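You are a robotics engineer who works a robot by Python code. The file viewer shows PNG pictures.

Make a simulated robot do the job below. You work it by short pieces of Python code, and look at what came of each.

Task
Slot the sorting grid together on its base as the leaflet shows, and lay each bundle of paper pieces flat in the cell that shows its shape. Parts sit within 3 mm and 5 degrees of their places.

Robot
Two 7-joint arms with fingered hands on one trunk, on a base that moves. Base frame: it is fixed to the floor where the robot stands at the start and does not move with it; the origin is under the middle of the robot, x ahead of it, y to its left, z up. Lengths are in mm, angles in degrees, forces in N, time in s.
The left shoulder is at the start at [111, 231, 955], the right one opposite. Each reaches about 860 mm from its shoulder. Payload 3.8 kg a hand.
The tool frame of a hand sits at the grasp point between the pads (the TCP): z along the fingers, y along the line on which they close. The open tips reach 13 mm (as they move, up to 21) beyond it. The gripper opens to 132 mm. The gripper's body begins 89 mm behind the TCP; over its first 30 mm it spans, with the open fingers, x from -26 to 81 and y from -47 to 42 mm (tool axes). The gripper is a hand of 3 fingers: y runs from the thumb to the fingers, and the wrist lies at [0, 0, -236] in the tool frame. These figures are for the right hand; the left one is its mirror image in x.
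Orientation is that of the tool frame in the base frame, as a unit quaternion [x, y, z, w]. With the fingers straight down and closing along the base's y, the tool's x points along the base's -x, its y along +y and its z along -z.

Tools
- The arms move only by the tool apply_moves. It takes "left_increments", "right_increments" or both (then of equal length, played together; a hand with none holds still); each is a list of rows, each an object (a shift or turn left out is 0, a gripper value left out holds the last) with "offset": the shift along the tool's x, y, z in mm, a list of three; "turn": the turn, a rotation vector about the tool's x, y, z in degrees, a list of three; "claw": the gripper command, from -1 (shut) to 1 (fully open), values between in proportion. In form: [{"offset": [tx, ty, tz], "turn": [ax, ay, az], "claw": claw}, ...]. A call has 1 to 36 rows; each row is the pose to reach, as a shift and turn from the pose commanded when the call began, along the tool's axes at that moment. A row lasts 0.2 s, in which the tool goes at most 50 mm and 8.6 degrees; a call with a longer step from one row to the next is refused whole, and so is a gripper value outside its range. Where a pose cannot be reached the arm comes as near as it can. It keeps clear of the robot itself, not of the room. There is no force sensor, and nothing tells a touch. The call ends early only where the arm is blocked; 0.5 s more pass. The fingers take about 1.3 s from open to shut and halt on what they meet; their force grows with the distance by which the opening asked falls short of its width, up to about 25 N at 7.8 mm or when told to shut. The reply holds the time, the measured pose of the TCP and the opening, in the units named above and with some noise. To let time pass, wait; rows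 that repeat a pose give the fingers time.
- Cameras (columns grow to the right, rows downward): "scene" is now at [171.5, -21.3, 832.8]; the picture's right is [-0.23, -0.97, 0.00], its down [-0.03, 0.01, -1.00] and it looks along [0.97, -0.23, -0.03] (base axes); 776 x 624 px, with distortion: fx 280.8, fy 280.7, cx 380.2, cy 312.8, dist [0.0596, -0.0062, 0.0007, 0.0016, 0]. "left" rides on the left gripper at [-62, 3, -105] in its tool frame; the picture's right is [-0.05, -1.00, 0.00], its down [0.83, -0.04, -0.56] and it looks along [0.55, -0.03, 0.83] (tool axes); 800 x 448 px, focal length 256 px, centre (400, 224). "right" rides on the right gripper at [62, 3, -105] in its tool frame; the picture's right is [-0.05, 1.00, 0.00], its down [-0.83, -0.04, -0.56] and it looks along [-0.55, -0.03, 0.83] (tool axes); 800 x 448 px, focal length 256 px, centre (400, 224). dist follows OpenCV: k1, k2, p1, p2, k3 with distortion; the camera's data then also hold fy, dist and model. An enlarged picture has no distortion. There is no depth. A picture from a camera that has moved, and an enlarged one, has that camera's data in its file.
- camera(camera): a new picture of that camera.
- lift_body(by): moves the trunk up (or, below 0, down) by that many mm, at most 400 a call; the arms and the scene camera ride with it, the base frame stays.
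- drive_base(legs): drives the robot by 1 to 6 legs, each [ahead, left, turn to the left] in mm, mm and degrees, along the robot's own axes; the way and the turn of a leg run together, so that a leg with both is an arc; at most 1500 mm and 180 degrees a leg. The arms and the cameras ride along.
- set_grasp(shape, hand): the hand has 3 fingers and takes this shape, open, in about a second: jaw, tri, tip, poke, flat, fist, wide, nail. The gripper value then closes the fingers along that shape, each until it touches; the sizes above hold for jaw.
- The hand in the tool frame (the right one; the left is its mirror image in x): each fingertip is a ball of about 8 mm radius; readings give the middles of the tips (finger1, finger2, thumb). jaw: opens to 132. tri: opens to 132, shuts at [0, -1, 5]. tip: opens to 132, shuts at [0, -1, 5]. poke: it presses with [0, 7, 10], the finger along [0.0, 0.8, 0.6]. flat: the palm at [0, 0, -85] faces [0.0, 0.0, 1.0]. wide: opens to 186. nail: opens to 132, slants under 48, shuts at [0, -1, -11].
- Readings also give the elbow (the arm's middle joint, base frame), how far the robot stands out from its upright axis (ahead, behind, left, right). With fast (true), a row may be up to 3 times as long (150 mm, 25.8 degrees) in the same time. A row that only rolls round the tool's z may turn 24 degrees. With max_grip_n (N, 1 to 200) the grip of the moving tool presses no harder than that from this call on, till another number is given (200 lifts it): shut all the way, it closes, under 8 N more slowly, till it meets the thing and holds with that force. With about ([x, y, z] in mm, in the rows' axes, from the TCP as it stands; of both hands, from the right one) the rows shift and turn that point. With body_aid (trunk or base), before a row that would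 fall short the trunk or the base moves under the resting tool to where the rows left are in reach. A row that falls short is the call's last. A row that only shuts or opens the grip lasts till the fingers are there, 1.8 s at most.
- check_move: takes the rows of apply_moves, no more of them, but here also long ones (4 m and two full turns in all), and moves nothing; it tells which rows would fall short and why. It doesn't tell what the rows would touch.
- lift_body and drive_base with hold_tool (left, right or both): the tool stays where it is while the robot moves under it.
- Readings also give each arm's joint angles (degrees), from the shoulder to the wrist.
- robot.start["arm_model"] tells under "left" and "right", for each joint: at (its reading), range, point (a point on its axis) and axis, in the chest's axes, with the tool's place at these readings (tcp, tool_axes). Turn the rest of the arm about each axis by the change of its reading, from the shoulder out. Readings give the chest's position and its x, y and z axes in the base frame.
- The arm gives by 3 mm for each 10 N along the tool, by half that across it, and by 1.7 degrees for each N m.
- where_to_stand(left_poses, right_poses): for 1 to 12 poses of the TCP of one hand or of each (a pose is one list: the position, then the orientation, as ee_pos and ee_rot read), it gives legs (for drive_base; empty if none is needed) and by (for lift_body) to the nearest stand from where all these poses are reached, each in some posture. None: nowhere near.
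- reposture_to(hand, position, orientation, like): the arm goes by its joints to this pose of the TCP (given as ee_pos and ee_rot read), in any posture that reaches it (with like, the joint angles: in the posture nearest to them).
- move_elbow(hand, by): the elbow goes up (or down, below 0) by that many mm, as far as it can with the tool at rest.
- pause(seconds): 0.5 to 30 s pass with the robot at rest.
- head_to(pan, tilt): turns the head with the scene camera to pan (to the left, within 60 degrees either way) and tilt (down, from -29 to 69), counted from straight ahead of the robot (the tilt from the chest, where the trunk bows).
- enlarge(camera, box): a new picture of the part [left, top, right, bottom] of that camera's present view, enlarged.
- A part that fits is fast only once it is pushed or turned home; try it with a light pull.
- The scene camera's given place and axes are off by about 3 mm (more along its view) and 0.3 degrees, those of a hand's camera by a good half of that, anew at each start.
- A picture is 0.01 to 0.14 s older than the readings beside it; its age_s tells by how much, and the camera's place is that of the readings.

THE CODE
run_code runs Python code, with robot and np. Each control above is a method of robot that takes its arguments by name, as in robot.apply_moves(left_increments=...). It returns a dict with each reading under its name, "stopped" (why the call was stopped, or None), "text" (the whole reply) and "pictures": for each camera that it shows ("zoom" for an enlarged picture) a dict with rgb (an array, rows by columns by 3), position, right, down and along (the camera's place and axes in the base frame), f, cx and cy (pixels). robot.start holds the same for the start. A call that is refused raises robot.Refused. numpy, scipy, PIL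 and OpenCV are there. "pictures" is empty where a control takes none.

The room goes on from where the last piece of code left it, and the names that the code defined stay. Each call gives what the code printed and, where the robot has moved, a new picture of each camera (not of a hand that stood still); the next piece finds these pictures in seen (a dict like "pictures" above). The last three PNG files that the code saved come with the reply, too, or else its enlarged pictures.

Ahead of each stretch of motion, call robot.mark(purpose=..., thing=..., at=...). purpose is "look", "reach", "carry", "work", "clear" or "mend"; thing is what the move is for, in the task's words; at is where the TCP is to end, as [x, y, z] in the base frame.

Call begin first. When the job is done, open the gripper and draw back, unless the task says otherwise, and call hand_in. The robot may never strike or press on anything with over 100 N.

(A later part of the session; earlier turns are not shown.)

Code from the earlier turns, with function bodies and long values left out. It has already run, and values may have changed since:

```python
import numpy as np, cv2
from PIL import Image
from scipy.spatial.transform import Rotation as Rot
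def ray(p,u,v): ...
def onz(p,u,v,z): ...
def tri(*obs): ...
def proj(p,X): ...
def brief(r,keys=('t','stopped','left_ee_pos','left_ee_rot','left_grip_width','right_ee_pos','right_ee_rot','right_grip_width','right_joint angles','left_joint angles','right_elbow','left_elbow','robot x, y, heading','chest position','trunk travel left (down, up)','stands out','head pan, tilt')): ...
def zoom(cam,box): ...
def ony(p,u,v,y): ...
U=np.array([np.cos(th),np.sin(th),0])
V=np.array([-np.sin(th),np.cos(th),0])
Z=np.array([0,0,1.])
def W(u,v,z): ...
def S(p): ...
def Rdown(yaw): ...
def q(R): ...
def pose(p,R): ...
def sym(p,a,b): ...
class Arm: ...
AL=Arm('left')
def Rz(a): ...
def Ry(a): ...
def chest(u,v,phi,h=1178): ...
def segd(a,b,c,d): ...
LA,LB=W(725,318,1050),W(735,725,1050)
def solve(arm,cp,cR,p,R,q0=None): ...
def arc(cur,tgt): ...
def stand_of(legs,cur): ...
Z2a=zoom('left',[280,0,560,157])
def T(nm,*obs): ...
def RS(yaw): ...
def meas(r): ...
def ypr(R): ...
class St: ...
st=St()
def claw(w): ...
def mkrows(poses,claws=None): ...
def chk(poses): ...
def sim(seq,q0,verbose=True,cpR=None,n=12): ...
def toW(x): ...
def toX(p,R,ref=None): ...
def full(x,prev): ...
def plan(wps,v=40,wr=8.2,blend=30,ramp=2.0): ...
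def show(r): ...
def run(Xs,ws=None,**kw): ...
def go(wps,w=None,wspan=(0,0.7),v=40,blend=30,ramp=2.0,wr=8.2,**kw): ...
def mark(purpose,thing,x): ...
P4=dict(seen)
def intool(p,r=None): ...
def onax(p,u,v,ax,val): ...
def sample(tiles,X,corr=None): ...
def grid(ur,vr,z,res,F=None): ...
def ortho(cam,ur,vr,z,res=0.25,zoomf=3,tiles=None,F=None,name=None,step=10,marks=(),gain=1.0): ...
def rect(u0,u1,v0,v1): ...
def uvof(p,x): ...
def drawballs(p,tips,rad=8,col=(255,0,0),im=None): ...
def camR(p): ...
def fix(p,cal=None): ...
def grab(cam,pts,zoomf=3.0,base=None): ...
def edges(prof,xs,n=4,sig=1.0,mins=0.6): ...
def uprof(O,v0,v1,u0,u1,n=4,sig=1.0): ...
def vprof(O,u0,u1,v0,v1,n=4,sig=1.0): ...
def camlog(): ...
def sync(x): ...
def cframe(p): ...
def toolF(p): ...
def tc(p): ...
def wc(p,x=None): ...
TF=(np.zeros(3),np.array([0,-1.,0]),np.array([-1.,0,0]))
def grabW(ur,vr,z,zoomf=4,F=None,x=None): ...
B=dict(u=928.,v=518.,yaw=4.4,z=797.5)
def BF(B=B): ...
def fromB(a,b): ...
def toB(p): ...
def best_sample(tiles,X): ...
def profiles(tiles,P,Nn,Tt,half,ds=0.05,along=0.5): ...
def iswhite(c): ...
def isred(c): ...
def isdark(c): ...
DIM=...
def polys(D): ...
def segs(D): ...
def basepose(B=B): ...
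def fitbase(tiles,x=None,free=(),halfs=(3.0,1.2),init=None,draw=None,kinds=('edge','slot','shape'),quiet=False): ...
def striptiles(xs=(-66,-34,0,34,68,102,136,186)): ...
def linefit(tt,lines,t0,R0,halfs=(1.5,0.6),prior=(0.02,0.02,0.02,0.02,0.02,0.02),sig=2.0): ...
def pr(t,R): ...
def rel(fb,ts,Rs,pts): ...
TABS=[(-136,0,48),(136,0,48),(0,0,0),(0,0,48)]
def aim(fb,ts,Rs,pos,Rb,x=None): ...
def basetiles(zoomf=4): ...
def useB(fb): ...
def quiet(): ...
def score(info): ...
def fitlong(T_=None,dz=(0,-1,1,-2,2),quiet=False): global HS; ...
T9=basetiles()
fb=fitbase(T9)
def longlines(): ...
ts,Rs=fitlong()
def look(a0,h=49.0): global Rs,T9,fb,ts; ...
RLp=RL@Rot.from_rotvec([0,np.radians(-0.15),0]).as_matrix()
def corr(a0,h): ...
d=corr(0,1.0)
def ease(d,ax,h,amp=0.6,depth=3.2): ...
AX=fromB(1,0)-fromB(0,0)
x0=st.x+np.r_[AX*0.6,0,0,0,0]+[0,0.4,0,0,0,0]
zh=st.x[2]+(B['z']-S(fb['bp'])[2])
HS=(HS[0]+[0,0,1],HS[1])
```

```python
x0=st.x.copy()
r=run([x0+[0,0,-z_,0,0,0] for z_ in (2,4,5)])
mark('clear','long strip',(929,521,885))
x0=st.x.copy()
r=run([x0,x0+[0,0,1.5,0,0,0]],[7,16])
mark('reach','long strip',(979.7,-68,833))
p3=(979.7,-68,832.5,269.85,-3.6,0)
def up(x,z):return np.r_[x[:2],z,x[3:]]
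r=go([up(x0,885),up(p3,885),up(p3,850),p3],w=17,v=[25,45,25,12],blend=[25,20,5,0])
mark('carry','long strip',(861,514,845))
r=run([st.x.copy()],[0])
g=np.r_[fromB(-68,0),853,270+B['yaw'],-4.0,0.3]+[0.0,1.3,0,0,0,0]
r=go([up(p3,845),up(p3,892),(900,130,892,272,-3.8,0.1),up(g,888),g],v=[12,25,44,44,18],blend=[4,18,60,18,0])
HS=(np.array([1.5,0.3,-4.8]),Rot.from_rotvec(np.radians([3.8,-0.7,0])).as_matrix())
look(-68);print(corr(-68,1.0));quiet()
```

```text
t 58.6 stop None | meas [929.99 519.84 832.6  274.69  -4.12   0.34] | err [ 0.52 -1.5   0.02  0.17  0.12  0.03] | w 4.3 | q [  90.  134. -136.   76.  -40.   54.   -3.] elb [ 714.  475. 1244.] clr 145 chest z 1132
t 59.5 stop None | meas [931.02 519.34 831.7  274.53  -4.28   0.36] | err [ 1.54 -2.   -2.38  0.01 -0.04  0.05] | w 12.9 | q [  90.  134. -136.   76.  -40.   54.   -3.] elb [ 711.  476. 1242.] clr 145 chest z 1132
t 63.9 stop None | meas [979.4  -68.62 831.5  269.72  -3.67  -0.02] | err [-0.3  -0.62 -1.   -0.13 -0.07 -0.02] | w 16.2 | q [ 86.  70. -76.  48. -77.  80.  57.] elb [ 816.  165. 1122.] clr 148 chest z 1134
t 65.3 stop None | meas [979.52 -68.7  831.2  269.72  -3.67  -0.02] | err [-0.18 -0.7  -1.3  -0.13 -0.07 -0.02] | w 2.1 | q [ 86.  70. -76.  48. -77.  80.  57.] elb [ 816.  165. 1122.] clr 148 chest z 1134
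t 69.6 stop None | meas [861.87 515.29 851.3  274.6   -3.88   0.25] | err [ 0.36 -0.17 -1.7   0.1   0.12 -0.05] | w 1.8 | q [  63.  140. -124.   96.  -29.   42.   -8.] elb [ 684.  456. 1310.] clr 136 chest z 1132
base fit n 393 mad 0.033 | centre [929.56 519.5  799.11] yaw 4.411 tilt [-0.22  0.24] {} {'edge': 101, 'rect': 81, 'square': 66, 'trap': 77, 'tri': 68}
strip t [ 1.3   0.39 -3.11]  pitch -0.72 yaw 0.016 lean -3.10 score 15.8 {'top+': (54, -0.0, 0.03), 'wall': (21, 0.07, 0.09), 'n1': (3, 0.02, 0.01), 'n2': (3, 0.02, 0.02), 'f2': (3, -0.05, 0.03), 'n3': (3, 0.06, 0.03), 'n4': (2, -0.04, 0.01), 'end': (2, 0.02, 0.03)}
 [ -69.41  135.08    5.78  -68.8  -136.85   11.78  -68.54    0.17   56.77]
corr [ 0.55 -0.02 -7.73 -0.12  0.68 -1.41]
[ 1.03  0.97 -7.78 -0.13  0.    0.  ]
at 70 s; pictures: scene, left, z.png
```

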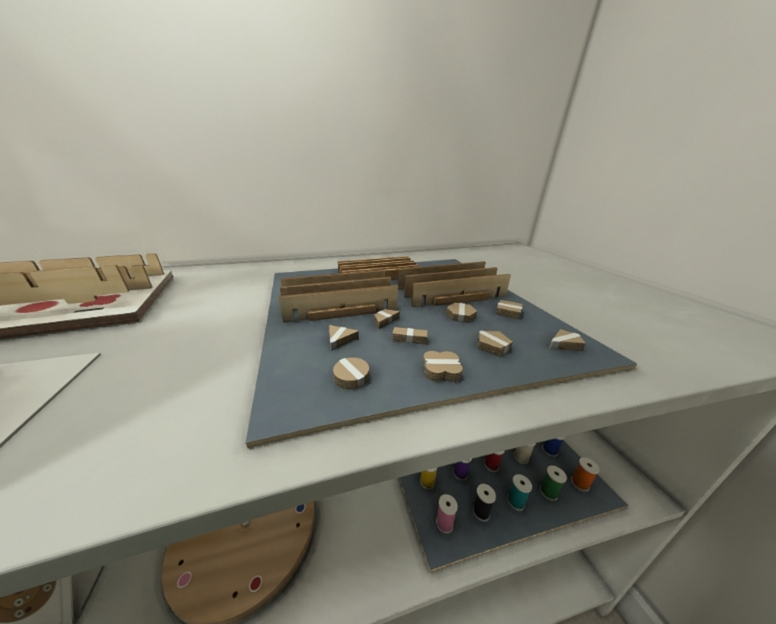

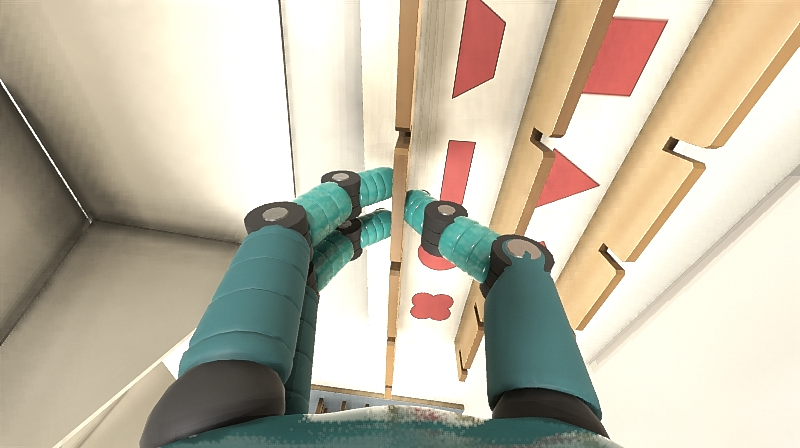

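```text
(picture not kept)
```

```python
TS=striptiles();tt=[tc(t) for t in TS]
O=ortho('left',(-8,8),(-200,80),4.5,res=0.15,tiles=tt,F=TF,name='o1.png')
print(vprof(O,-1.5,1.5,-200,76,16))
def fitlong(T_=None,quiet=False):
    global HS
    T_=T_ or striptiles();tt=[tc(t) for t in T_];best=None;L=longlines()
    for x_,z_,p_ in [(0,0,0)]+[(x_,z_,p_) for x_ in (0,-1.5,1.5) for z_ in (0,-1.2,1.2) for p_ in (0,0.6,-0.6)]:
        t,R,info=linefit(tt,L,HS[0]+[x_,0,z_],HS[1]@Rot.from_rotvec([0,np.radians(p_),0]).as_matrix());s=score(info)
        if best is None or s>best[0]:best=(s,t,R,info)
        if s>19.5:break
    s,t,R,info=best;HS=(t,R);print('strip',pr(t,R),'score %.1f'%s,{str(k):v for k,v in info.items() if k[0] in 'tw' or s<19});return t,R
ts,Rs=fitlong(TS);print(rel(fb,ts,Rs,TABS))
def viewB(fb,tiles,ur,vr,z=0,res=0.25,name='a.png',marks=(),step=10):
    return ortho('left',ur,vr,z,res=res,tiles=[tc(t) for t in tiles],F=(fb['t'],fb['R'][:,0],fb['R'][:,1]),name=name,marks=marks,step=step)
O=viewB(fb,T9,(-100,20),(-200,100),marks=list(polys(DIM).values()))
Z11=zoom('scene',[20,245,170,335]);Image.fromarray(Z11['rgb']).save('b.png')
```

```text
[(-193.66, 11.9), (-192.16, 10.2), (-170.99, 29.9), (-166.89, 36.7), (-108.59, 8.4), (-107.56, 9.0), (-103.28, 22.2), (-97.88, 39.6), (-39.66, 13.1), (-35.66, 25.6), (-29.1, 45.6), (-11.47, 30.1), (13.35, 22.4), (29.22, 9.0), (31.92, 8.0), (39.97, 23.2)]
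strip t [-0.97  0.36 -5.82]  pitch -0.02 yaw 0.029 lean -4.76 score 20.8 {'top+': (54, -0.0, 0.03), 'wall': (21, -0.0, 0.01)}
[[ -67.69  137.99   10.13]
 [ -67.35 -134.     12.78]
 [ -68.34    2.46   59.45]
 [ -67.52    2.     11.45]]
at 70 s; pictures: o1.png, a.png, b.png
```

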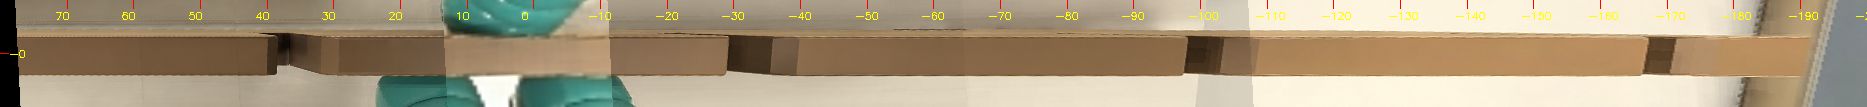

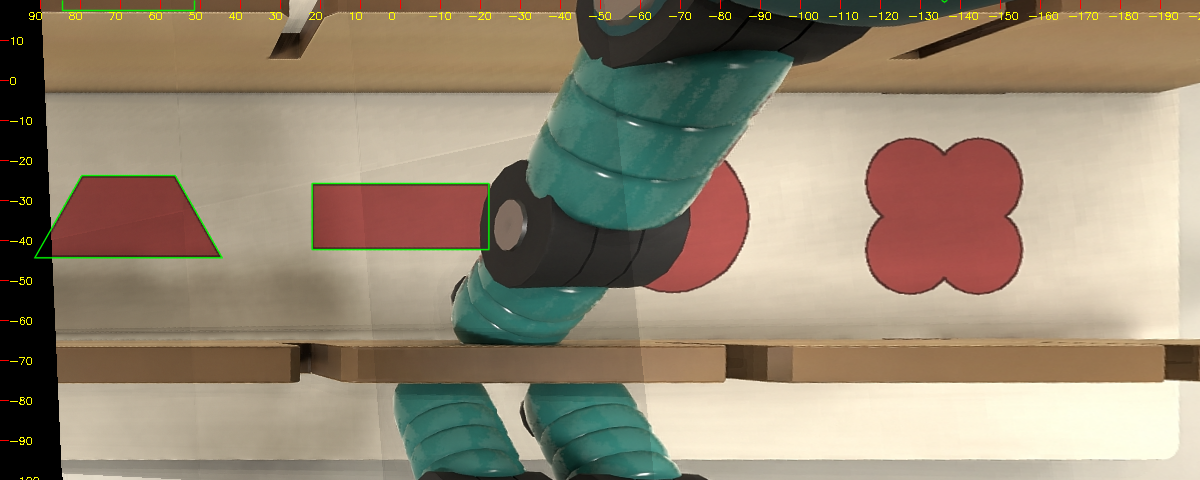

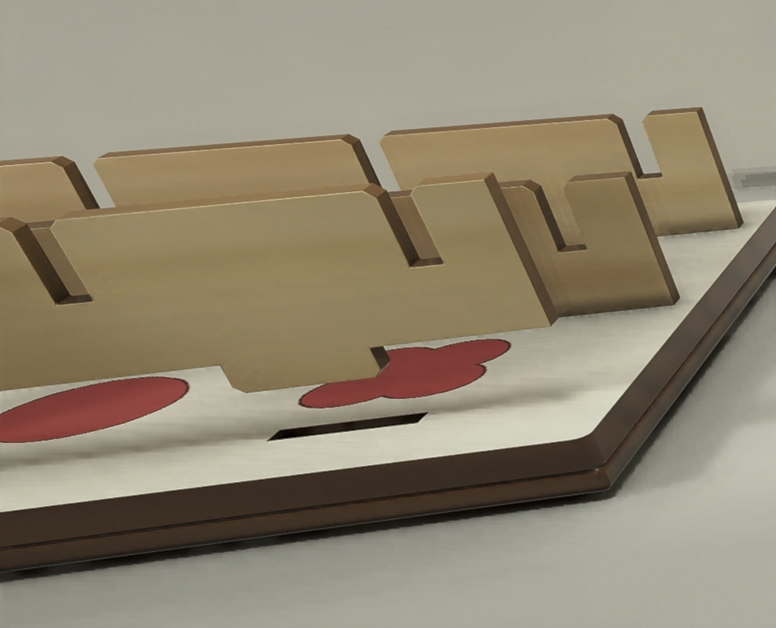

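```python
g=aim(fb,ts,Rs,(-68,0,49.3),RLp);print(g-st.x)
r=go([np.r_[g[:2],g[2]+4,g[3:]],g],v=[8,4],blend=3,ramp=1.5)
d=look(-68);print(corr(-68,1.0));quiet()
```

```text
[  0.38  -2.33 -10.17  -0.06  -0.98  -0.71]
t 70.7 stop None | meas [863.3  512.84 842.3  274.59  -4.96  -0.09] | err [ 1.41 -0.3  -0.53  0.15  0.02  0.32] | w 1.8 | q [  59.  137. -124.   95.  -24.   40.  -11.] elb [ 700.  446. 1305.] clr 137 chest z 1133
base fit n 386 mad 0.031 | centre [929.38 519.27 799.  ] yaw 4.301 tilt [-0.15  0.56] {} {'edge': 96, 'rect': 77, 'slot': 23, 'square': 53, 'trap': 70, 'tri': 67}
strip t [-1.15  0.35 -6.32]  pitch 0.24 yaw 0.034 lean -4.84 score 20.4 {'top+': (54, -0.0, 0.02), 'wall': (21, 0.0, 0.01)}
 [ -67.85  136.61    2.17  -67.54 -135.39    1.79  -67.7     0.55   49.98]
corr [-0.26 -0.55 -0.99 -0.08 -0.01 -0.07]
[-0.26 -0.64 -0.98 -0.07  0.    0.  ]
at 71 s; pictures: scene, left, z.png
```

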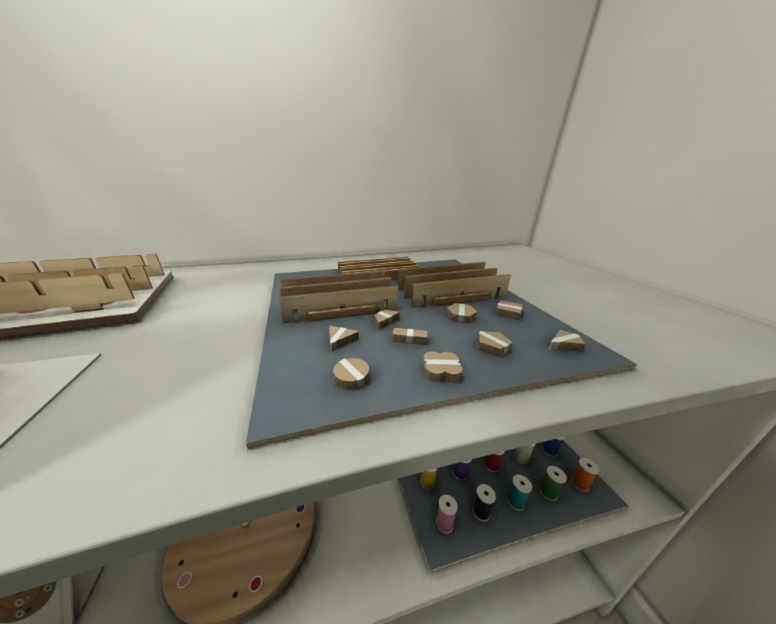

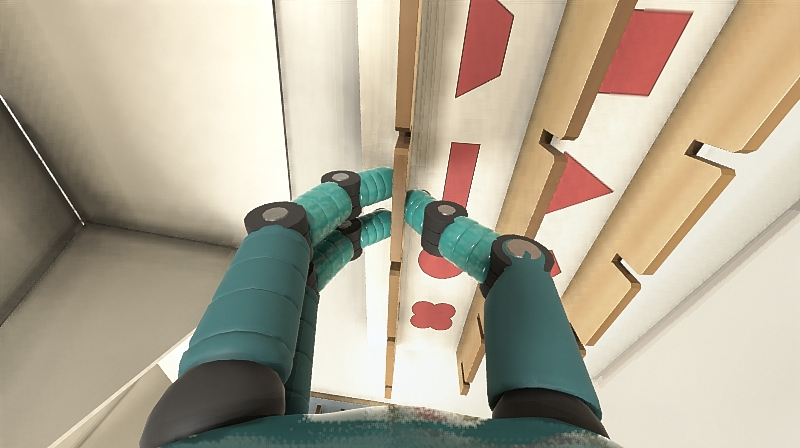

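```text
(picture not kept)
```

```python
mark('work','long strip',(861.5,512.5,833))
r=ease(corr(-68,1.0),AX,1.0,amp=0.5)
look(-68);quiet()
```

```text
t 72.1 stop None | meas [862.96 511.54 835.7  274.68  -4.87  -0.02] | err [ 1.33 -0.96 -1.95  0.31  0.11  0.39] | w 1.6 | q [  60.  136. -124.   95.  -24.   40.  -11.] elb [ 705.  445. 1304.] clr 134 chest z 1133
base fit n 349 mad 0.034 | centre [929.09 519.28 799.64] yaw 4.243 tilt [-0.2   0.56] {} {'edge': 98, 'rect': 74, 'slot': 6, 'square': 44, 'trap': 65, 'tri': 62}
strip t [-1.12  0.22 -6.27]  pitch 0.50 yaw 0.146 lean -4.87 score 20.4 {'top+': (54, 0.0, 0.02), 'wall': (21, -0.0, 0.01)}
 [ -67.36  136.01   -3.16  -67.71 -135.99   -4.74  -67.61   -0.27   44.05]
corr [-0.4   0.17  4.96  0.06 -0.09  0.18]
at 72 s; pictures: scene, left, z.png
```

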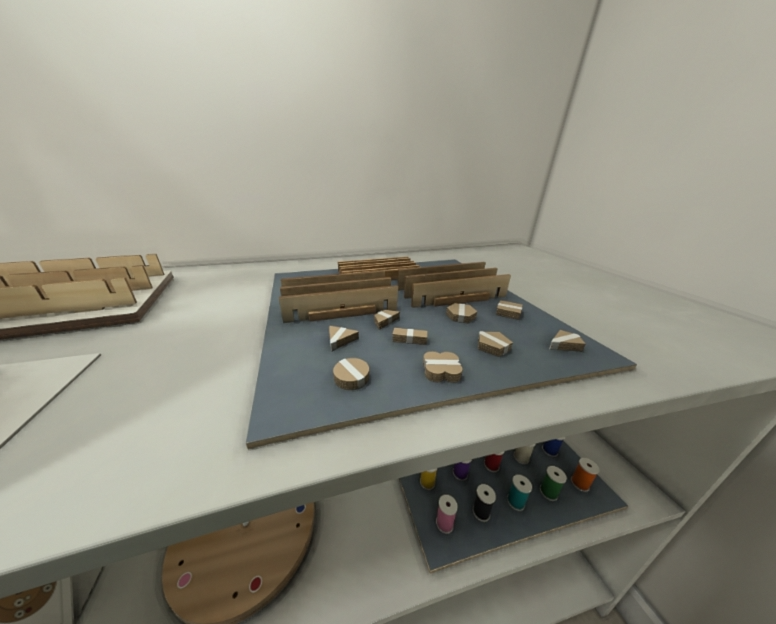

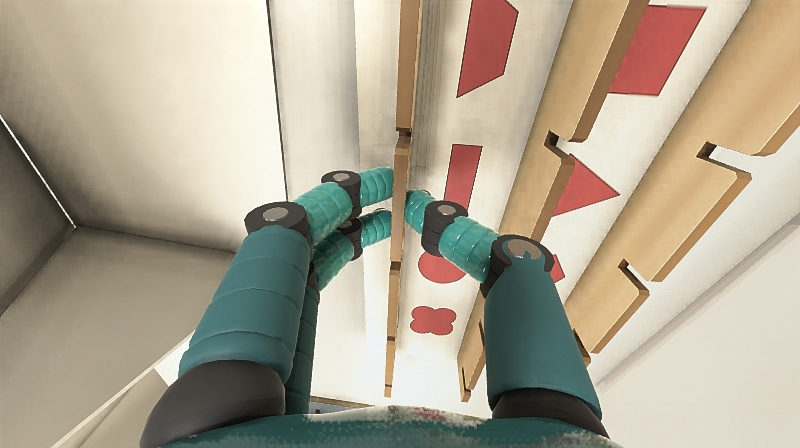

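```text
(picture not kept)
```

```python
x0=st.x+np.r_[AX*-0.3,0,0,0,0]
r=run([x0+[0,0,-z_,0,0,0] for z_ in (2,4,6,7)])
HS=(HS[0]+[0,0,-0.7],HS[1]);look(-68)
T12=T9;fb12=fb
O=ortho('left',(770,900),(-270,70),826.7,res=0.25,tiles=[wc(P4['left'],np.array([915.04,-67.77,889.6,270.13,-0.03,-0.32]))],name='o1.png')
for v_ in (5,-40):print(v_,[uprof(O,v_-4,v_+4,u_-6,u_+6,3,sig=2) for u_ in (787,823,859)])
print(vprof(O,857,861,-70,-40,2,sig=2),vprof(O,857,861,-265,-240,2,sig=2))
O=ortho('left',(770,900),(-270,130),826.7,res=0.3,tiles=[fix(Z2a)],name='a.png')
```

```text
t 73.0 stop None | meas [862.25 512.   831.9  274.68  -4.87  -0.02] | err [ 0.92 -0.47  1.25  0.31  0.11  0.39] | w 1.6 | q [  60.  135. -125.   95.  -24.   39.  -11.] elb [ 706.  446. 1297.] clr 132 chest z 1133
base fit n 360 mad 0.026 | centre [929.27 519.21 796.25] yaw 4.205 tilt [-0.23  0.55] {} {'edge': 98, 'rect': 72, 'slot': 23, 'square': 43, 'trap': 65, 'tri': 59}
strip t [-1.16  0.22 -6.4 ]  pitch 0.43 yaw 0.130 lean -4.95 score 20.4 {'top+': (54, 0.0, 0.02), 'wall': (21, -0.0, 0.01)}
 [ -67.88  136.     -6.79  -67.95 -136.     -8.13  -68.08   -0.23   40.54]
corr [ 0.08  0.14  8.46 -0.   -0.19  0.13]
5 [[(782.32, 10.1), (787.25, 1.2), (788.48, 13.7)], [(818.64, 32.5), (824.64, 15.2), (826.94, 2.8)], [(854.94, 24.3), (860.26, 2.5), (864.05, 2.0)]]
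-40 [[(782.04, 21.7), (787.28, 2.1), (788.51, 10.2)], [(818.43, 20.1), (824.53, 10.5), (827.87, 1.9)], [(854.68, 13.4), (859.86, 1.4), (863.93, 2.1)]]
[(-60.45, 1.9), (-54.52, 7.4)] [(-254.27, 13.9), (-250.55, 2.3)]
at 73 s; pictures: scene, left, o1.png, a.png
```

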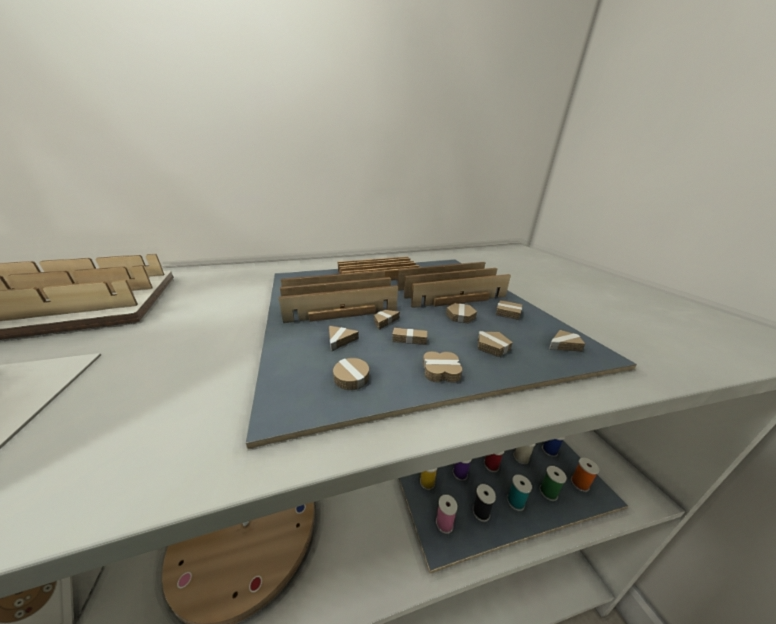

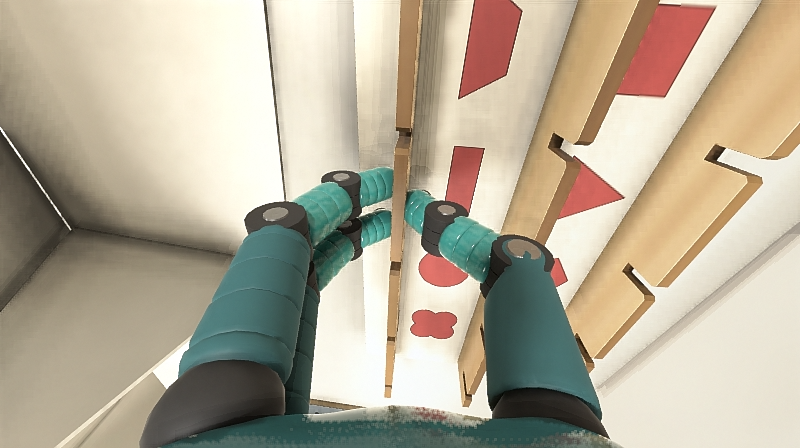

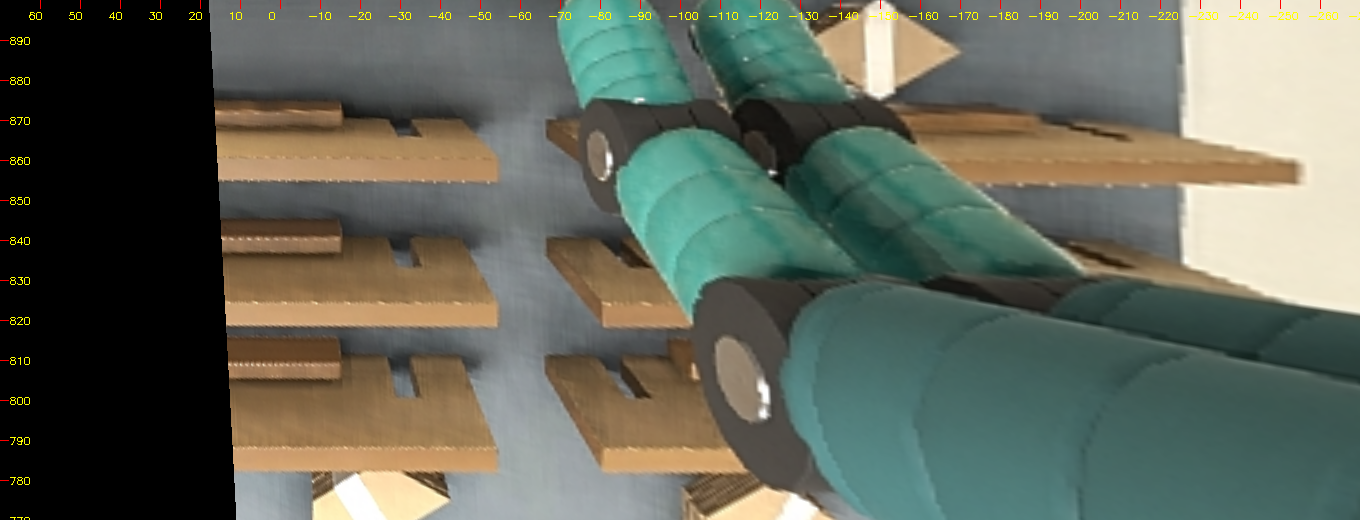

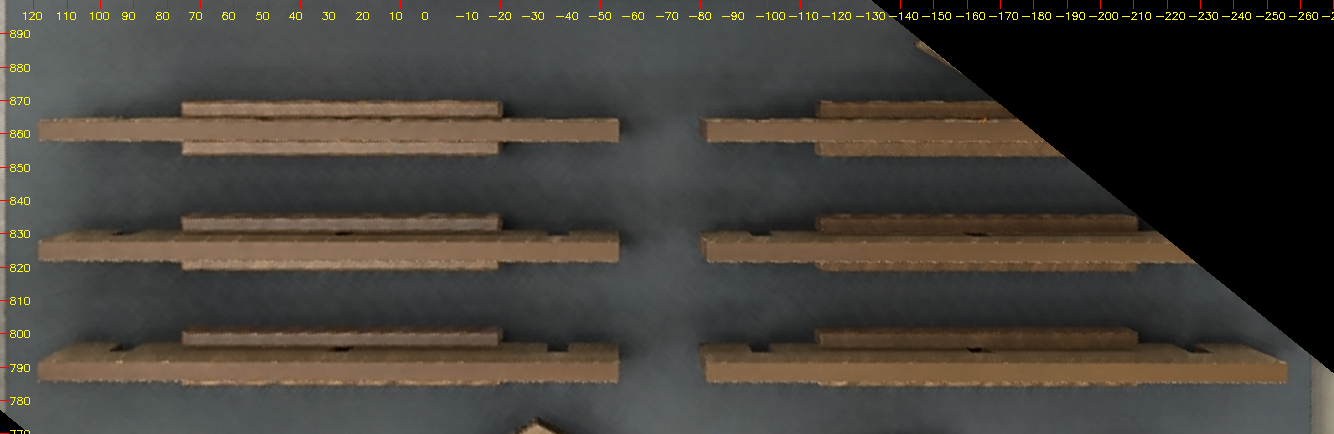

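```python
def safe(Xs,q0=None,out=False):
    cp_,cR_=np.array(st.r['chest position']),np.array(st.r['chest axes']).T
    qq=np.radians(st.r['left_joint angles']) if q0 is None else q0;mc=1e9;me=0
    for x in Xs:
        p,R=toW(x);qq,ep,er,P=AL.ik(cR_.T@(p-cp_),cR_.T@R,qq,n=20);Pw=cp_+P@cR_.T
        mc=min(mc,segd(Pw[3],Pw[5],LA,LB),segd(Pw[1],Pw[3],LA,LB));me=max(me,ep)
    return (mc,me,qq) if out else (round(mc),round(me,1),np.degrees(qq).round(),S(Pw[3]).round())
def gos(wps,w=None,wspan=(0,0.7),v=40,blend=30,ramp=2.0,wr=8.2,minclr=85,**kw):
    Xs=plan(wps,v=v,blend=blend,ramp=ramp,wr=wr);s=safe(Xs);t=chk([toW(x) for x in Xs[:36]]).split('\n')[0]
    if s[0]<minclr or 'every row' not in t:print('HELD',s,t);raise RuntimeError('path not safe')
    return go(wps,w=w,wspan=wspan,v=v,blend=blend,ramp=ramp,wr=wr,**kw)
mark('clear','long strip',(861,512,875))
x0=st.x.copy()
r=run([x0+[0,0,1,0,0,0],x0+[0,0,2.5,0,0,0]],[7,15])
pc=np.array((857.8,66.5,824,269.85,-4,0))
mark('reach','cross strip',pc)
r=gos([up(x0,875),up(pc,875),up(pc,848)],w=15,v=[22,45,20],blend=[20,20,0])
TS=striptiles();O=ortho('left',(810,875),(-70,135),826.7,res=0.2,tiles=[wc(t) for t in TS],name='o1.png')
for v_ in (110,90,20,-10,-45):print(v_,uprof(O,v_-4,v_+4,852,863,3))
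print(vprof(O,856.5,859,-70,135,5))
Z13=zoom('scene',[0,235,180,340]);Image.fromarray(Z13['rgb']).save('a.png')
```

```text
t 73.9 stop None | meas [861.96 511.94 832.   274.68  -4.87  -0.02] | err [ 0.63 -0.54 -1.15  0.31  0.11  0.39] | w 11.0 | q [  60.  136. -125.   95.  -24.   39.  -11.] elb [ 707.  445. 1301.] clr 132 chest z 1133
t 77.5 stop None | meas [858.32  65.09 845.9  269.89  -3.88   0.25] | err [ 0.52 -1.41 -2.1   0.04  0.12  0.25] | w 14.6 | q [ 30.  94. -21. 105. -86.  79.  83.] elb [ 814.  355. 1143.] clr 88 chest z 1136
110 [(855.82, 53.6), (861.41, 5.4), (862.19, 86.0)]
90 [(852.43, 32.1), (862.14, 72.1), (862.57, 19.5)]
20 [(861.42, 19.7), (861.81, 54.1), (862.15, 20.3)]
-10 [(855.43, 30.6), (855.7, 20.8), (861.78, 56.3)]
-45 [(855.25, 39.0), (861.61, 64.1), (862.72, 3.6)]
[(-55.08, 49.2), (67.27, 26.7), (121.17, 21.5), (123.24, 18.1), (124.41, 23.7)]
at 77 s; pictures: scene, left, o1.png, a.png
```

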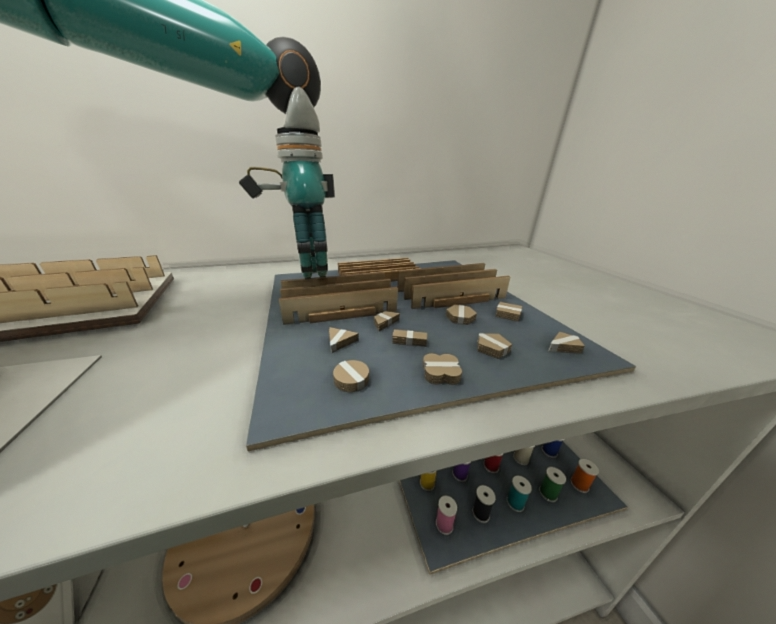

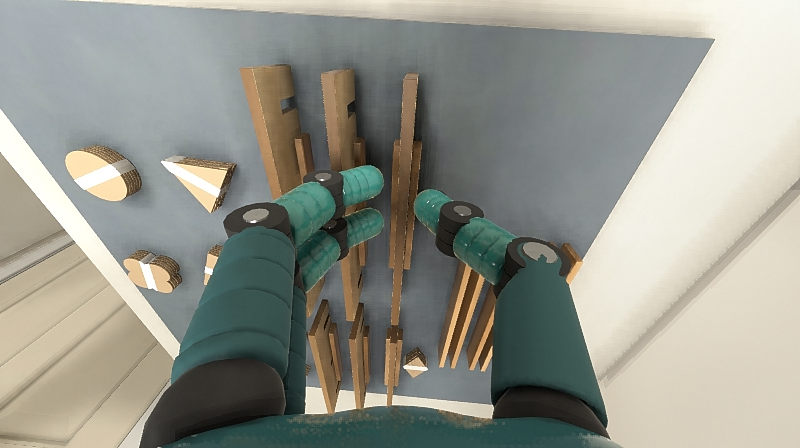

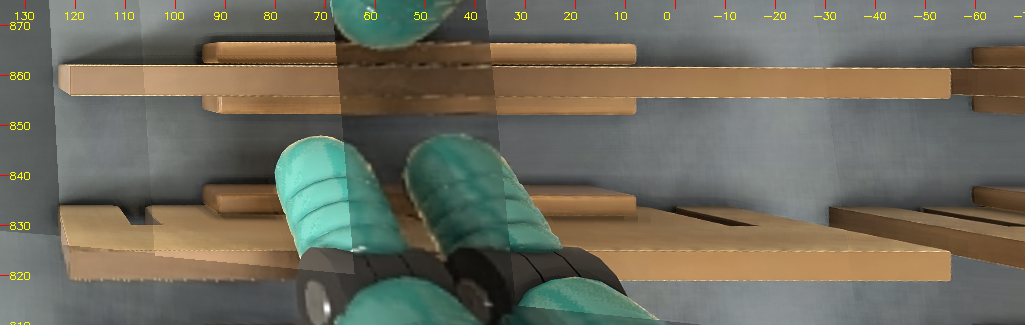

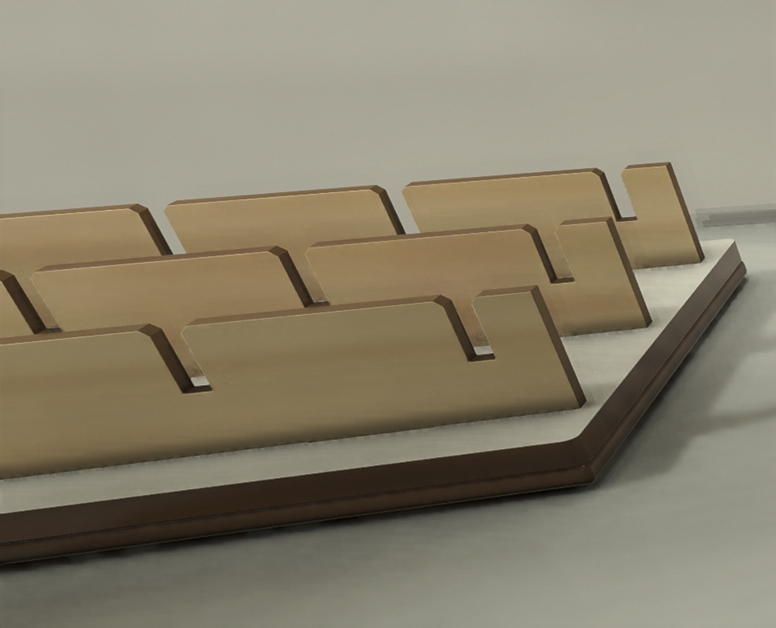

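```python
r=robot.move_elbow(hand='left',by=90);st.r=r;show(r);print([l for l in r['text'].split('\n') if l.split(':')[0] not in r])
pc=np.array((858.7,66.8,823.5,269.85,-4,0))
def gridpose(b,z):return np.r_[fromB(-34,b),z,360+B['yaw'],-4,0.2]
for b in (170,34,-170):
    g=gridpose(b,880);Xs=plan([pc,up(pc,885),up(g,885),g,up(g,836)],v=[12,25,44,18,18],blend=[0,18,18,0,0]);print(b,len(Xs),safe(Xs),chk([toW(x) for x in Xs[-36:]]).split('\n')[0])
```

```text
t 80.3 stop None | meas [858.39  64.8  846.2  269.8   -3.96   0.34] | err [ 0.59 -1.7  -1.8  -0.05  0.04  0.34] | w 14.6 | q [ 115.  103. -121.  106.  -76.   60.   79.] elb [ 809.  320. 1226.] clr 152 chest z 1133
[]
170 24 (104, np.float64(66.7), array([ 112.,  147., -147.,   46.,  -36.,   65.,   59.]), array([ 665.,  525., 1187.])) every row is in reach
34 21 (121, np.float64(0.0), array([  86.,  143., -138.,   83.,  -36.,   47.,   78.]), array([ 670.,  499., 1262.])) every row is in reach
-170 21 (105, np.float64(0.0), array([ 113.,  145., -126.,  105.,  -82.,   62.,  133.]), array([ 680.,  515., 1195.])) every row is in reach
at 80 s; pictures: scene
```

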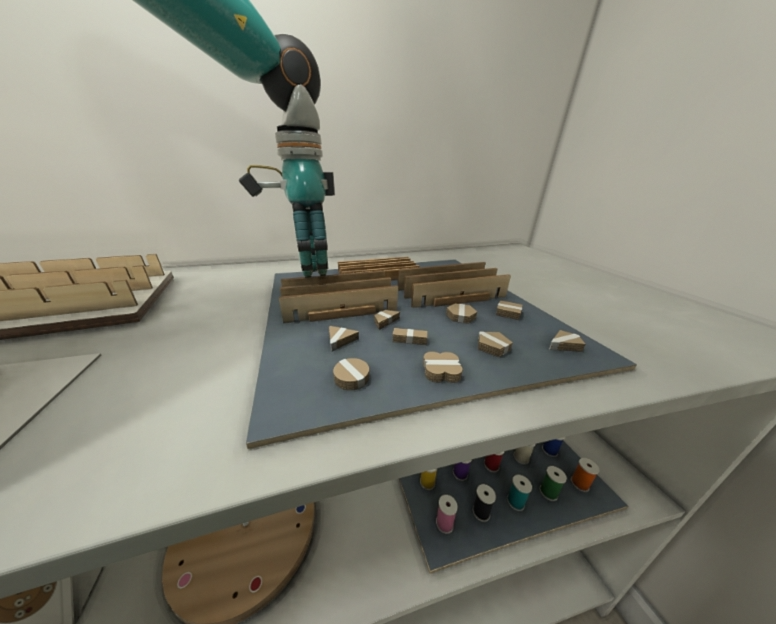

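```python
def postures(x,cpR=None,n=60,seed=0):
    cp_,cR_=cpR or (np.array(st.r['chest position']),np.array(st.r['chest axes']).T)
    p,R=toW(full(x,st.x));rg=np.random.default_rng(seed);out=[]
    for i in range(n):
        q0=rg.uniform(AL.lim[:,0],AL.lim[:,1]);q0[6]=0
        qq,ep,er,P=AL.ik(cR_.T@(p-cp_),cR_.T@R,q0,n=60)
        if ep<0.5 and er<0.3:
            Pw=cp_+P@cR_.T;out.append((np.degrees(qq).round(),S(Pw[3]).round(),round(min(segd(Pw[3],Pw[5],LA,LB),segd(Pw[1],Pw[3],LA,LB)))))
    out=[o for o in out if o[0][5]>0];out.sort(key=lambda o:o[0][0]);return out
for o in postures(gridpose(170,836),n=150):print(*o)
```

```text
[-63.  98. -44.  55.  42.  63.  29.] [ 749.  468. 1203.] 120
[-59.  57.  50.  56. -72.  76.  75.] [ 615.  584. 1143.] 59
[-58.  56.  52.  56. -75.  77.  75.] [ 613.  584. 1137.] 56
[-57.  56.  53.  56. -76.  78.  75.] [ 613.  585. 1135.] 55
[-56.  55.  55.  56. -79.  79.  76.] [ 611.  585. 1129.] 52
[-55.  55.  56.  56. -80.  80.  76.] [ 610.  585. 1126.] 51
[-54.  54.  58.  56. -83.  82.  76.] [ 609.  586. 1118.] 46
[-53.  53.  59.  56. -84.  82.  76.] [ 609.  586. 1117.] 46
[-50. 100. -64.  56.  49.  66.  26.] [ 758.  458. 1193.] 120
[-49. 100. -64.  56.  49.  66.  26.] [ 758.  458. 1193.] 120
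[-47. 101. -68.  56.  50.  66.  25.] [ 759.  457. 1192.] 120
[-44. 101. -72.  56.  51.  66.  25.] [ 760.  455. 1190.] 120
[-38. 101. -79.  56.  53.  67.  24.] [ 763.  453. 1187.] 120
[-36. 101. -81.  56.  53.  68.  24.] [ 763.  452. 1186.] 120
[ -35.   48.   83.   56. -118.  101.   73.] [ 616.  566. 1037.] 5
[ -31.   47.   88.   56. -124.  104.   71.] [ 622.  559. 1025.] 6
[ -30.   47.   90.   56. -127.  105.   70.] [ 625.  556. 1020.] 9
[ -23.   48.   98.   56. -140.  110.   65.] [ 639.  540. 1002.] 20
[ -22.   48.  100.   56. -143.  111.   64.] [643. 536. 998.] 23
[ -20.   48.  102.   56. -146.  112.   62.] [647. 531. 994.] 26
[ -15.  101. -108.   56.   60.   71.   22.] [ 771.  443. 1173.] 115
[ -12.   50.  112.   56. -162.  115.   55.] [669. 510. 983.] 38
[  8.  63. 141.  55. 147. 112.  31.] [ 741.  448. 1000.] 38
[ 10.  65. 146.  55. 140. 110.  28.] [ 749.  441. 1009.] 28
[ 10.  66. 146.  55. 139. 110.  27.] [ 751.  440. 1010.] 27
[ 11.  66. 147.  55. 138. 109.  27.] [ 751.  440. 1011.] 26
[ 11.  66. 147.  55. 138. 109.  27.] [ 752.  439. 1011.] 25
[  11.   96. -147.   55.   72.   78.   19.] [ 781.  430. 1145.] 91
[ 11.  66. 147.  55. 138. 109.  27.] [ 752.  439. 1012.] 25
[ 11.  66. 147.  55. 138. 109.  27.] [ 752.  439. 1011.] 25
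[  11.   96. -147.   55.   72.   78.   19.] [ 781.  430. 1145.] 91
[ 11.  66. 147.  55. 138. 109.  27.] [ 752.  439. 1012.] 25
[ 11.  66. 147.  55. 138. 109.  27.] [ 752.  439. 1012.] 25
[  11.   96. -147.   55.   72.   78.   19.] [ 781.  430. 1145.] 91
[117. 127. 147.  45.  26.  64.  34.] [ 730.  473. 1192.] 110
[117. 127. 147.  45.  26.  64.  34.] [ 731.  473. 1192.] 110
[117. 127. 147.  45.  26.  64.  34.] [ 731.  473. 1192.] 110
[117. 127. 147.  45.  26.  64.  34.] [ 731.  473. 1192.] 110
[117. 127. 147.  45.  26.  64.  34.] [ 731.  473. 1192.] 110
[118. 126. 145.  45.  27.  64.  33.] [ 732.  472. 1191.] 110
[121. 125. 139.  44.  31.  65.  32.] [ 735.  469. 1189.] 111
[121. 126. 140.  44.  31.  65.  32.] [ 735.  469. 1189.] 111
[122. 125. 137.  44.  32.  65.  32.] [ 736.  468. 1189.] 111
[127. 124. 128.  44.  37.  66.  30.] [ 740.  464. 1185.] 111
[127. 124. 128.  44.  37.  66.  30.] [ 740.  464. 1185.] 111
[161. 123.  74.  44.  61.  72.  25.] [ 755.  447. 1165.] 107
[164. 123.  70.  44.  63.  73.  24.] [ 756.  446. 1163.] 106
[165. 123.  67.  44.  64.  73.  24.] [ 757.  445. 1161.] 106
[165. 123.  68.  44.  64.  73.  24.] [ 757.  446. 1162.] 106
at 80 s; pictures: none, as the robot has not moved
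```

```python
def simX(Xs,q0,cpR=None,sub=3,Wt=None):
    cp_,cR_=cpR or (np.array(st.r['chest position']),np.array(st.r['chest axes']).T)
    qq=q0.copy();mc=1e9;me=0
    for x in Xs:
        p,R=toW(x);qq,ep,er,P=AL.ik(cR_.T@(p-cp_),cR_.T@R,qq,n=20);Pw=cp_+P@cR_.T
        mc=min(mc,segd(Pw[3],Pw[5],LA,LB),segd(Pw[1],Pw[3],LA,LB));me=max(me,ep)
    return qq,round(mc),round(me,1),S(Pw[3]).round()
def line(*xs,n=15):
    return np.vstack([np.linspace(a,b,n+1)[1:] for a,b in zip(xs[:-1],xs[1:])])
xa=np.array([861,512,833,274.4,-5,0.]);xb=np.array([857.8,66.5,848,269.85,-4,0])
o=simX(line(xa,up(xa,875),up(xb,875),xb),np.radians([60,136,-125,95,-24,39,-11]));print(np.degrees(o[0]).round(),o[1:])
cp0,cR0=np.array(st.r['chest position']),np.array(st.r['chest axes']).T
org=np.r_[st.r['robot x, y, heading'][:2],0]
def stand(dv,dphi,dz=0):
    Rr=Rz(dphi);return org+dv*V+Rr@(cp0-org)+dz*Z,Rr@cR0
q0=np.radians(st.r['left_joint angles'])
for dv,dphi in ((0,0),(60,0),(110,0),(160,0),(20,10),(70,10),(120,10)):
    c_=stand(dv,dphi);print('stand',dv,dphi,'shoulder',S(c_[0]+c_[1]@AL.fk(q0)[2][1]).round())
    qs=AL.ik(c_[1].T@(toW(pc)[0]-c_[0]),c_[1].T@toW(pc)[1],q0,n=40)[0]
    for b in (170,102,34):
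        g=gridpose(b,836);o=simX(line(pc,up(pc,885),up(g,885),g),qs,c_);o2=simX(line(g,up(g,875),up(pc,875),pc),o[0],c_)
        print('  ',b,np.degrees(o[0]).round(),o[1:],'back',np.degrees(o2[0]).round(),o2[1:])
```

```text
[ 26.  91. -13. 105. -88.  83.  83.] (74, np.float64(0.0), array([ 813.,  356., 1123.]))
stand 0 0 shoulder [ 503.  248. 1147.]
   170 [ 112.  147. -147.   46.  -36.   65.   59.] (101, np.float64(66.7), array([ 665.,  525., 1187.])) back [ 63. 101. -66. 106. -80.  65.  81.] (101, np.float64(63.1), array([ 815.,  331., 1185.]))
   102 [  97.  145. -147.   68.  -35.   55.   68.] (107, np.float64(0.0), array([ 661.,  517., 1231.])) back [ 68. 101. -72. 106. -79.  64.  81.] (109, np.float64(0.0), array([ 814.,  329., 1189.]))
   34 [  85.  142. -138.   83.  -35.   46.   78.] (122, np.float64(0.0), array([ 671.,  498., 1263.])) back [ 69. 102. -72. 106. -79.  64.  81.] (122, np.float64(0.0), array([ 814.,  329., 1190.]))
stand 60 0 shoulder [ 503.  308. 1147.]
   170 [  98.  147. -147.   67.  -37.   55.   68.] (102, np.float64(0.0), array([ 655.,  582., 1228.])) back [ 68.  91. -63.  98. -83.  72.  85.] (95, np.float64(0.0), array([ 826.,  347., 1151.]))
   102 [  84.  142. -139.   83.  -32.   46.   75.] (115, np.float64(0.0), array([ 671.,  557., 1265.])) back [ 68.  91. -63.  98. -83.  72.  85.] (95, np.float64(0.0), array([ 826.,  347., 1151.]))
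   34 [  79.  142. -129.   94.  -41.   42.   90.] (117, np.float64(0.0), array([ 676.,  546., 1279.])) back [ 74.  92. -71.  98. -82.  70.  84.] (102, np.float64(0.0), array([ 826.,  344., 1161.]))
stand 110 0 shoulder [ 503.  358. 1147.]
   170 [  86.  143. -141.   80.  -30.   47.   72.] (113, np.float64(0.0), array([ 668.,  611., 1262.])) back [ 69.  81. -58.  90. -87.  79.  86.] (73, np.float64(0.0), array([ 828.,  356., 1119.]))
   102 [  78.  142. -131.   92.  -36.   41.   85.] (114, np.float64(0.0), array([ 675.,  596., 1281.])) back [ 72.  82. -63.  90. -86.  77.  85.] (80, np.float64(0.0), array([ 828.,  354., 1128.]))
   34 [  79.  142. -123.  101.  -50.   41.  104.] (117, np.float64(0.0), array([ 678.,  594., 1280.])) back [ 81.  84. -76.  90. -81.  72.  85.] (96, np.float64(0.0), array([ 828.,  348., 1151.]))
stand 160 0 shoulder [ 503.  408. 1147.]
   170 [  78.  142. -133.   91.  -32.   42.   80.] (111, np.float64(0.0), array([ 673.,  647., 1281.])) back [ 73.  72. -57.  80. -91.  83.  85.] (59, np.float64(0.0), array([ 822.,  358., 1098.]))
   102 [  75.  141. -124.  100.  -44.   39.   97.] (113, np.float64(0.0), array([ 678.,  639., 1287.])) back [ 79.  74. -67.  80. -86.  79.  85.] (74, np.float64(0.0), array([ 823.,  355., 1119.]))
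   34 [  86.  142. -120.  106.  -63.   45.  120.] (111, np.float64(0.0), array([ 679.,  651., 1265.])) back [ 92.  76. -87.  81. -77.  71.  83.] (101, np.float64(0.0), array([ 821.,  345., 1156.]))
stand 20 10 shoulder [ 489.  309. 1147.]
   170 [ 117.  144. -138.   63.  -61.   67.   77.] (77, np.float64(0.0), array([ 620.,  603., 1182.])) back [ 103.   82. -104.   95.  -75.   63.   80.] (79, np.float64(0.0), array([ 810.,  325., 1194.]))
   102 [ 113.  145. -132.   78.  -67.   64.   92.] (83, np.float64(0.0), array([ 614.,  604., 1194.])) back [ 106.   82. -109.   95.  -73.   61.   79.] (84, np.float64(0.0), array([ 808.,  321., 1202.]))
   34 [ 115.  145. -129.   89.  -75.   64.  106.] (83, np.float64(0.0), array([ 618.,  603., 1189.])) back [ 111.   81. -116.   95.  -71.   58.   78.] (84, np.float64(0.0), array([ 806.,  314., 1213.]))
stand 70 10 shoulder [ 489.  359. 1147.]
   170 [ 111.  145. -133.   76.  -64.   63.   88.] (82, np.float64(0.0), array([ 613.,  654., 1198.])) back [ 103.   74. -103.   87.  -73.   64.   80.] (84, np.float64(0.0), array([ 810.,  330., 1185.]))
   102 [ 111.  145. -129.   88.  -71.   62.  102.] (85, np.float64(0.0), array([ 616.,  652., 1200.])) back [ 107.   74. -108.   87.  -70.   62.   79.] (87, np.float64(0.0), array([ 808.,  325., 1195.]))
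   34 [ 121.  145. -128.   96.  -82.   68.  117.] (76, np.float64(0.0), array([ 623.,  653., 1173.])) back [ 114.   71. -120.   87.  -64.   57.   77.] (78, np.float64(0.0), array([ 802.,  310., 1216.]))
stand 120 10 shoulder [ 489.  409. 1147.]
   170 [ 108.  145. -130.   86.  -67.   60.   98.] (86, np.float64(0.0), array([ 614.,  701., 1209.])) back [ 104.   66. -101.   77.  -71.   67.   79.] (88, np.float64(0.0), array([ 804.,  334., 1174.]))
   102 [ 115.  145. -128.   95.  -77.   64.  113.] (82, np.float64(0.0), array([ 619.,  702., 1191.])) back [ 109.   64. -111.   77.  -65.   62.   77.] (83, np.float64(0.0), array([ 799.,  323., 1192.]))
   34 [ 123.  142. -129.  101.  -85.   68.  126.] (79, np.float64(0.0), array([ 639.,  694., 1172.])) back [ 113.   63. -119.   77.  -60.   59.   75.] (80, np.float64(0.0), array([ 793.,  314., 1206.]))
at 80 s; pictures: none, as the robot has not moved
```

```python
def drive(dv,du=0.):
    c0=st.r['robot x, y, heading'];t=np.r_[c0[:2],0]+dv*V+du*U
    r=robot.drive_base(legs=[arc(c0,[t[0],t[1],c0[2]])]);c1=r['robot x, y, heading']
    Rr=Rz(c1[2]-c0[2]);st.p=np.r_[c1[:2],0]+Rr@(st.p-np.r_[c0[:2],0]);st.R=Rr@st.R;st.x=toX(st.p,st.R,st.x[3]);st.p,st.R=toW(st.x);st.r=r
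    print('stand',S(np.r_[c1[:2],0]),c1[2]+11.9);show(r);return r
r=go([up(pc,836),pc],v=[20,12],blend=5,ramp=1.5)
mark('carry','cross strip',gridpose(170,836))
r=run([st.x.copy()],[0])
r=go([up(pc,836),up(pc,888)],v=[12,25],blend=4)
r=drive(80)
g=gridpose(170,884)
Xs=plan([up(g,888),g],v=[42,15],blend=[3,0]);print(len(Xs),safe(np.vstack([Xs,line(g,up(g,836))])))
```

```text
t 81.3 stop None | meas [859.46  66.96 824.8  269.89  -4.05   0.26] | err [ 0.76  0.16  1.3   0.04 -0.05  0.26] | w 14.9 | q [ 112.  101. -121.  105.  -76.   56.   79.] elb [ 810.  308. 1225.] clr 149 chest z 1133
t 82.6 stop None | meas [857.52  65.02 822.8  269.8   -3.98   0.18] | err [-1.18 -1.78 -0.7  -0.05  0.02  0.18] | w 2.3 | q [ 112.  100. -121.  106.  -76.   56.   79.] elb [ 813.  307. 1221.] clr 149 chest z 1133
t 84.3 stop None | meas [859.1   65.76 887.9  269.89  -3.96   0.33] | err [ 0.4  -1.04 -0.1   0.04  0.04  0.33] | w 2.2 | q [ 117.  106. -115.  107.  -75.   68.   79.] elb [ 800.  336. 1230.] clr 153 chest z 1133
stand [268.67 274.5    0.  ] -61.6
t 85.7 stop None | meas [858.2  145.7  888.   269.8   -3.89   0.25] | err [-6.36 -0.5   0.    0.25  0.11  0.25] | w 2.2 | q [ 117.  106. -115.  108.  -75.   68.   79.] elb [ 801.  417. 1228.] clr 152 chest z 1132
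16 (111, np.float64(0.0), array([  90.,  143., -147.,   73.,  -27.,   50.,   66.]), array([ 669.,  585., 1248.]))
at 86 s; pictures: scene, right, left
```

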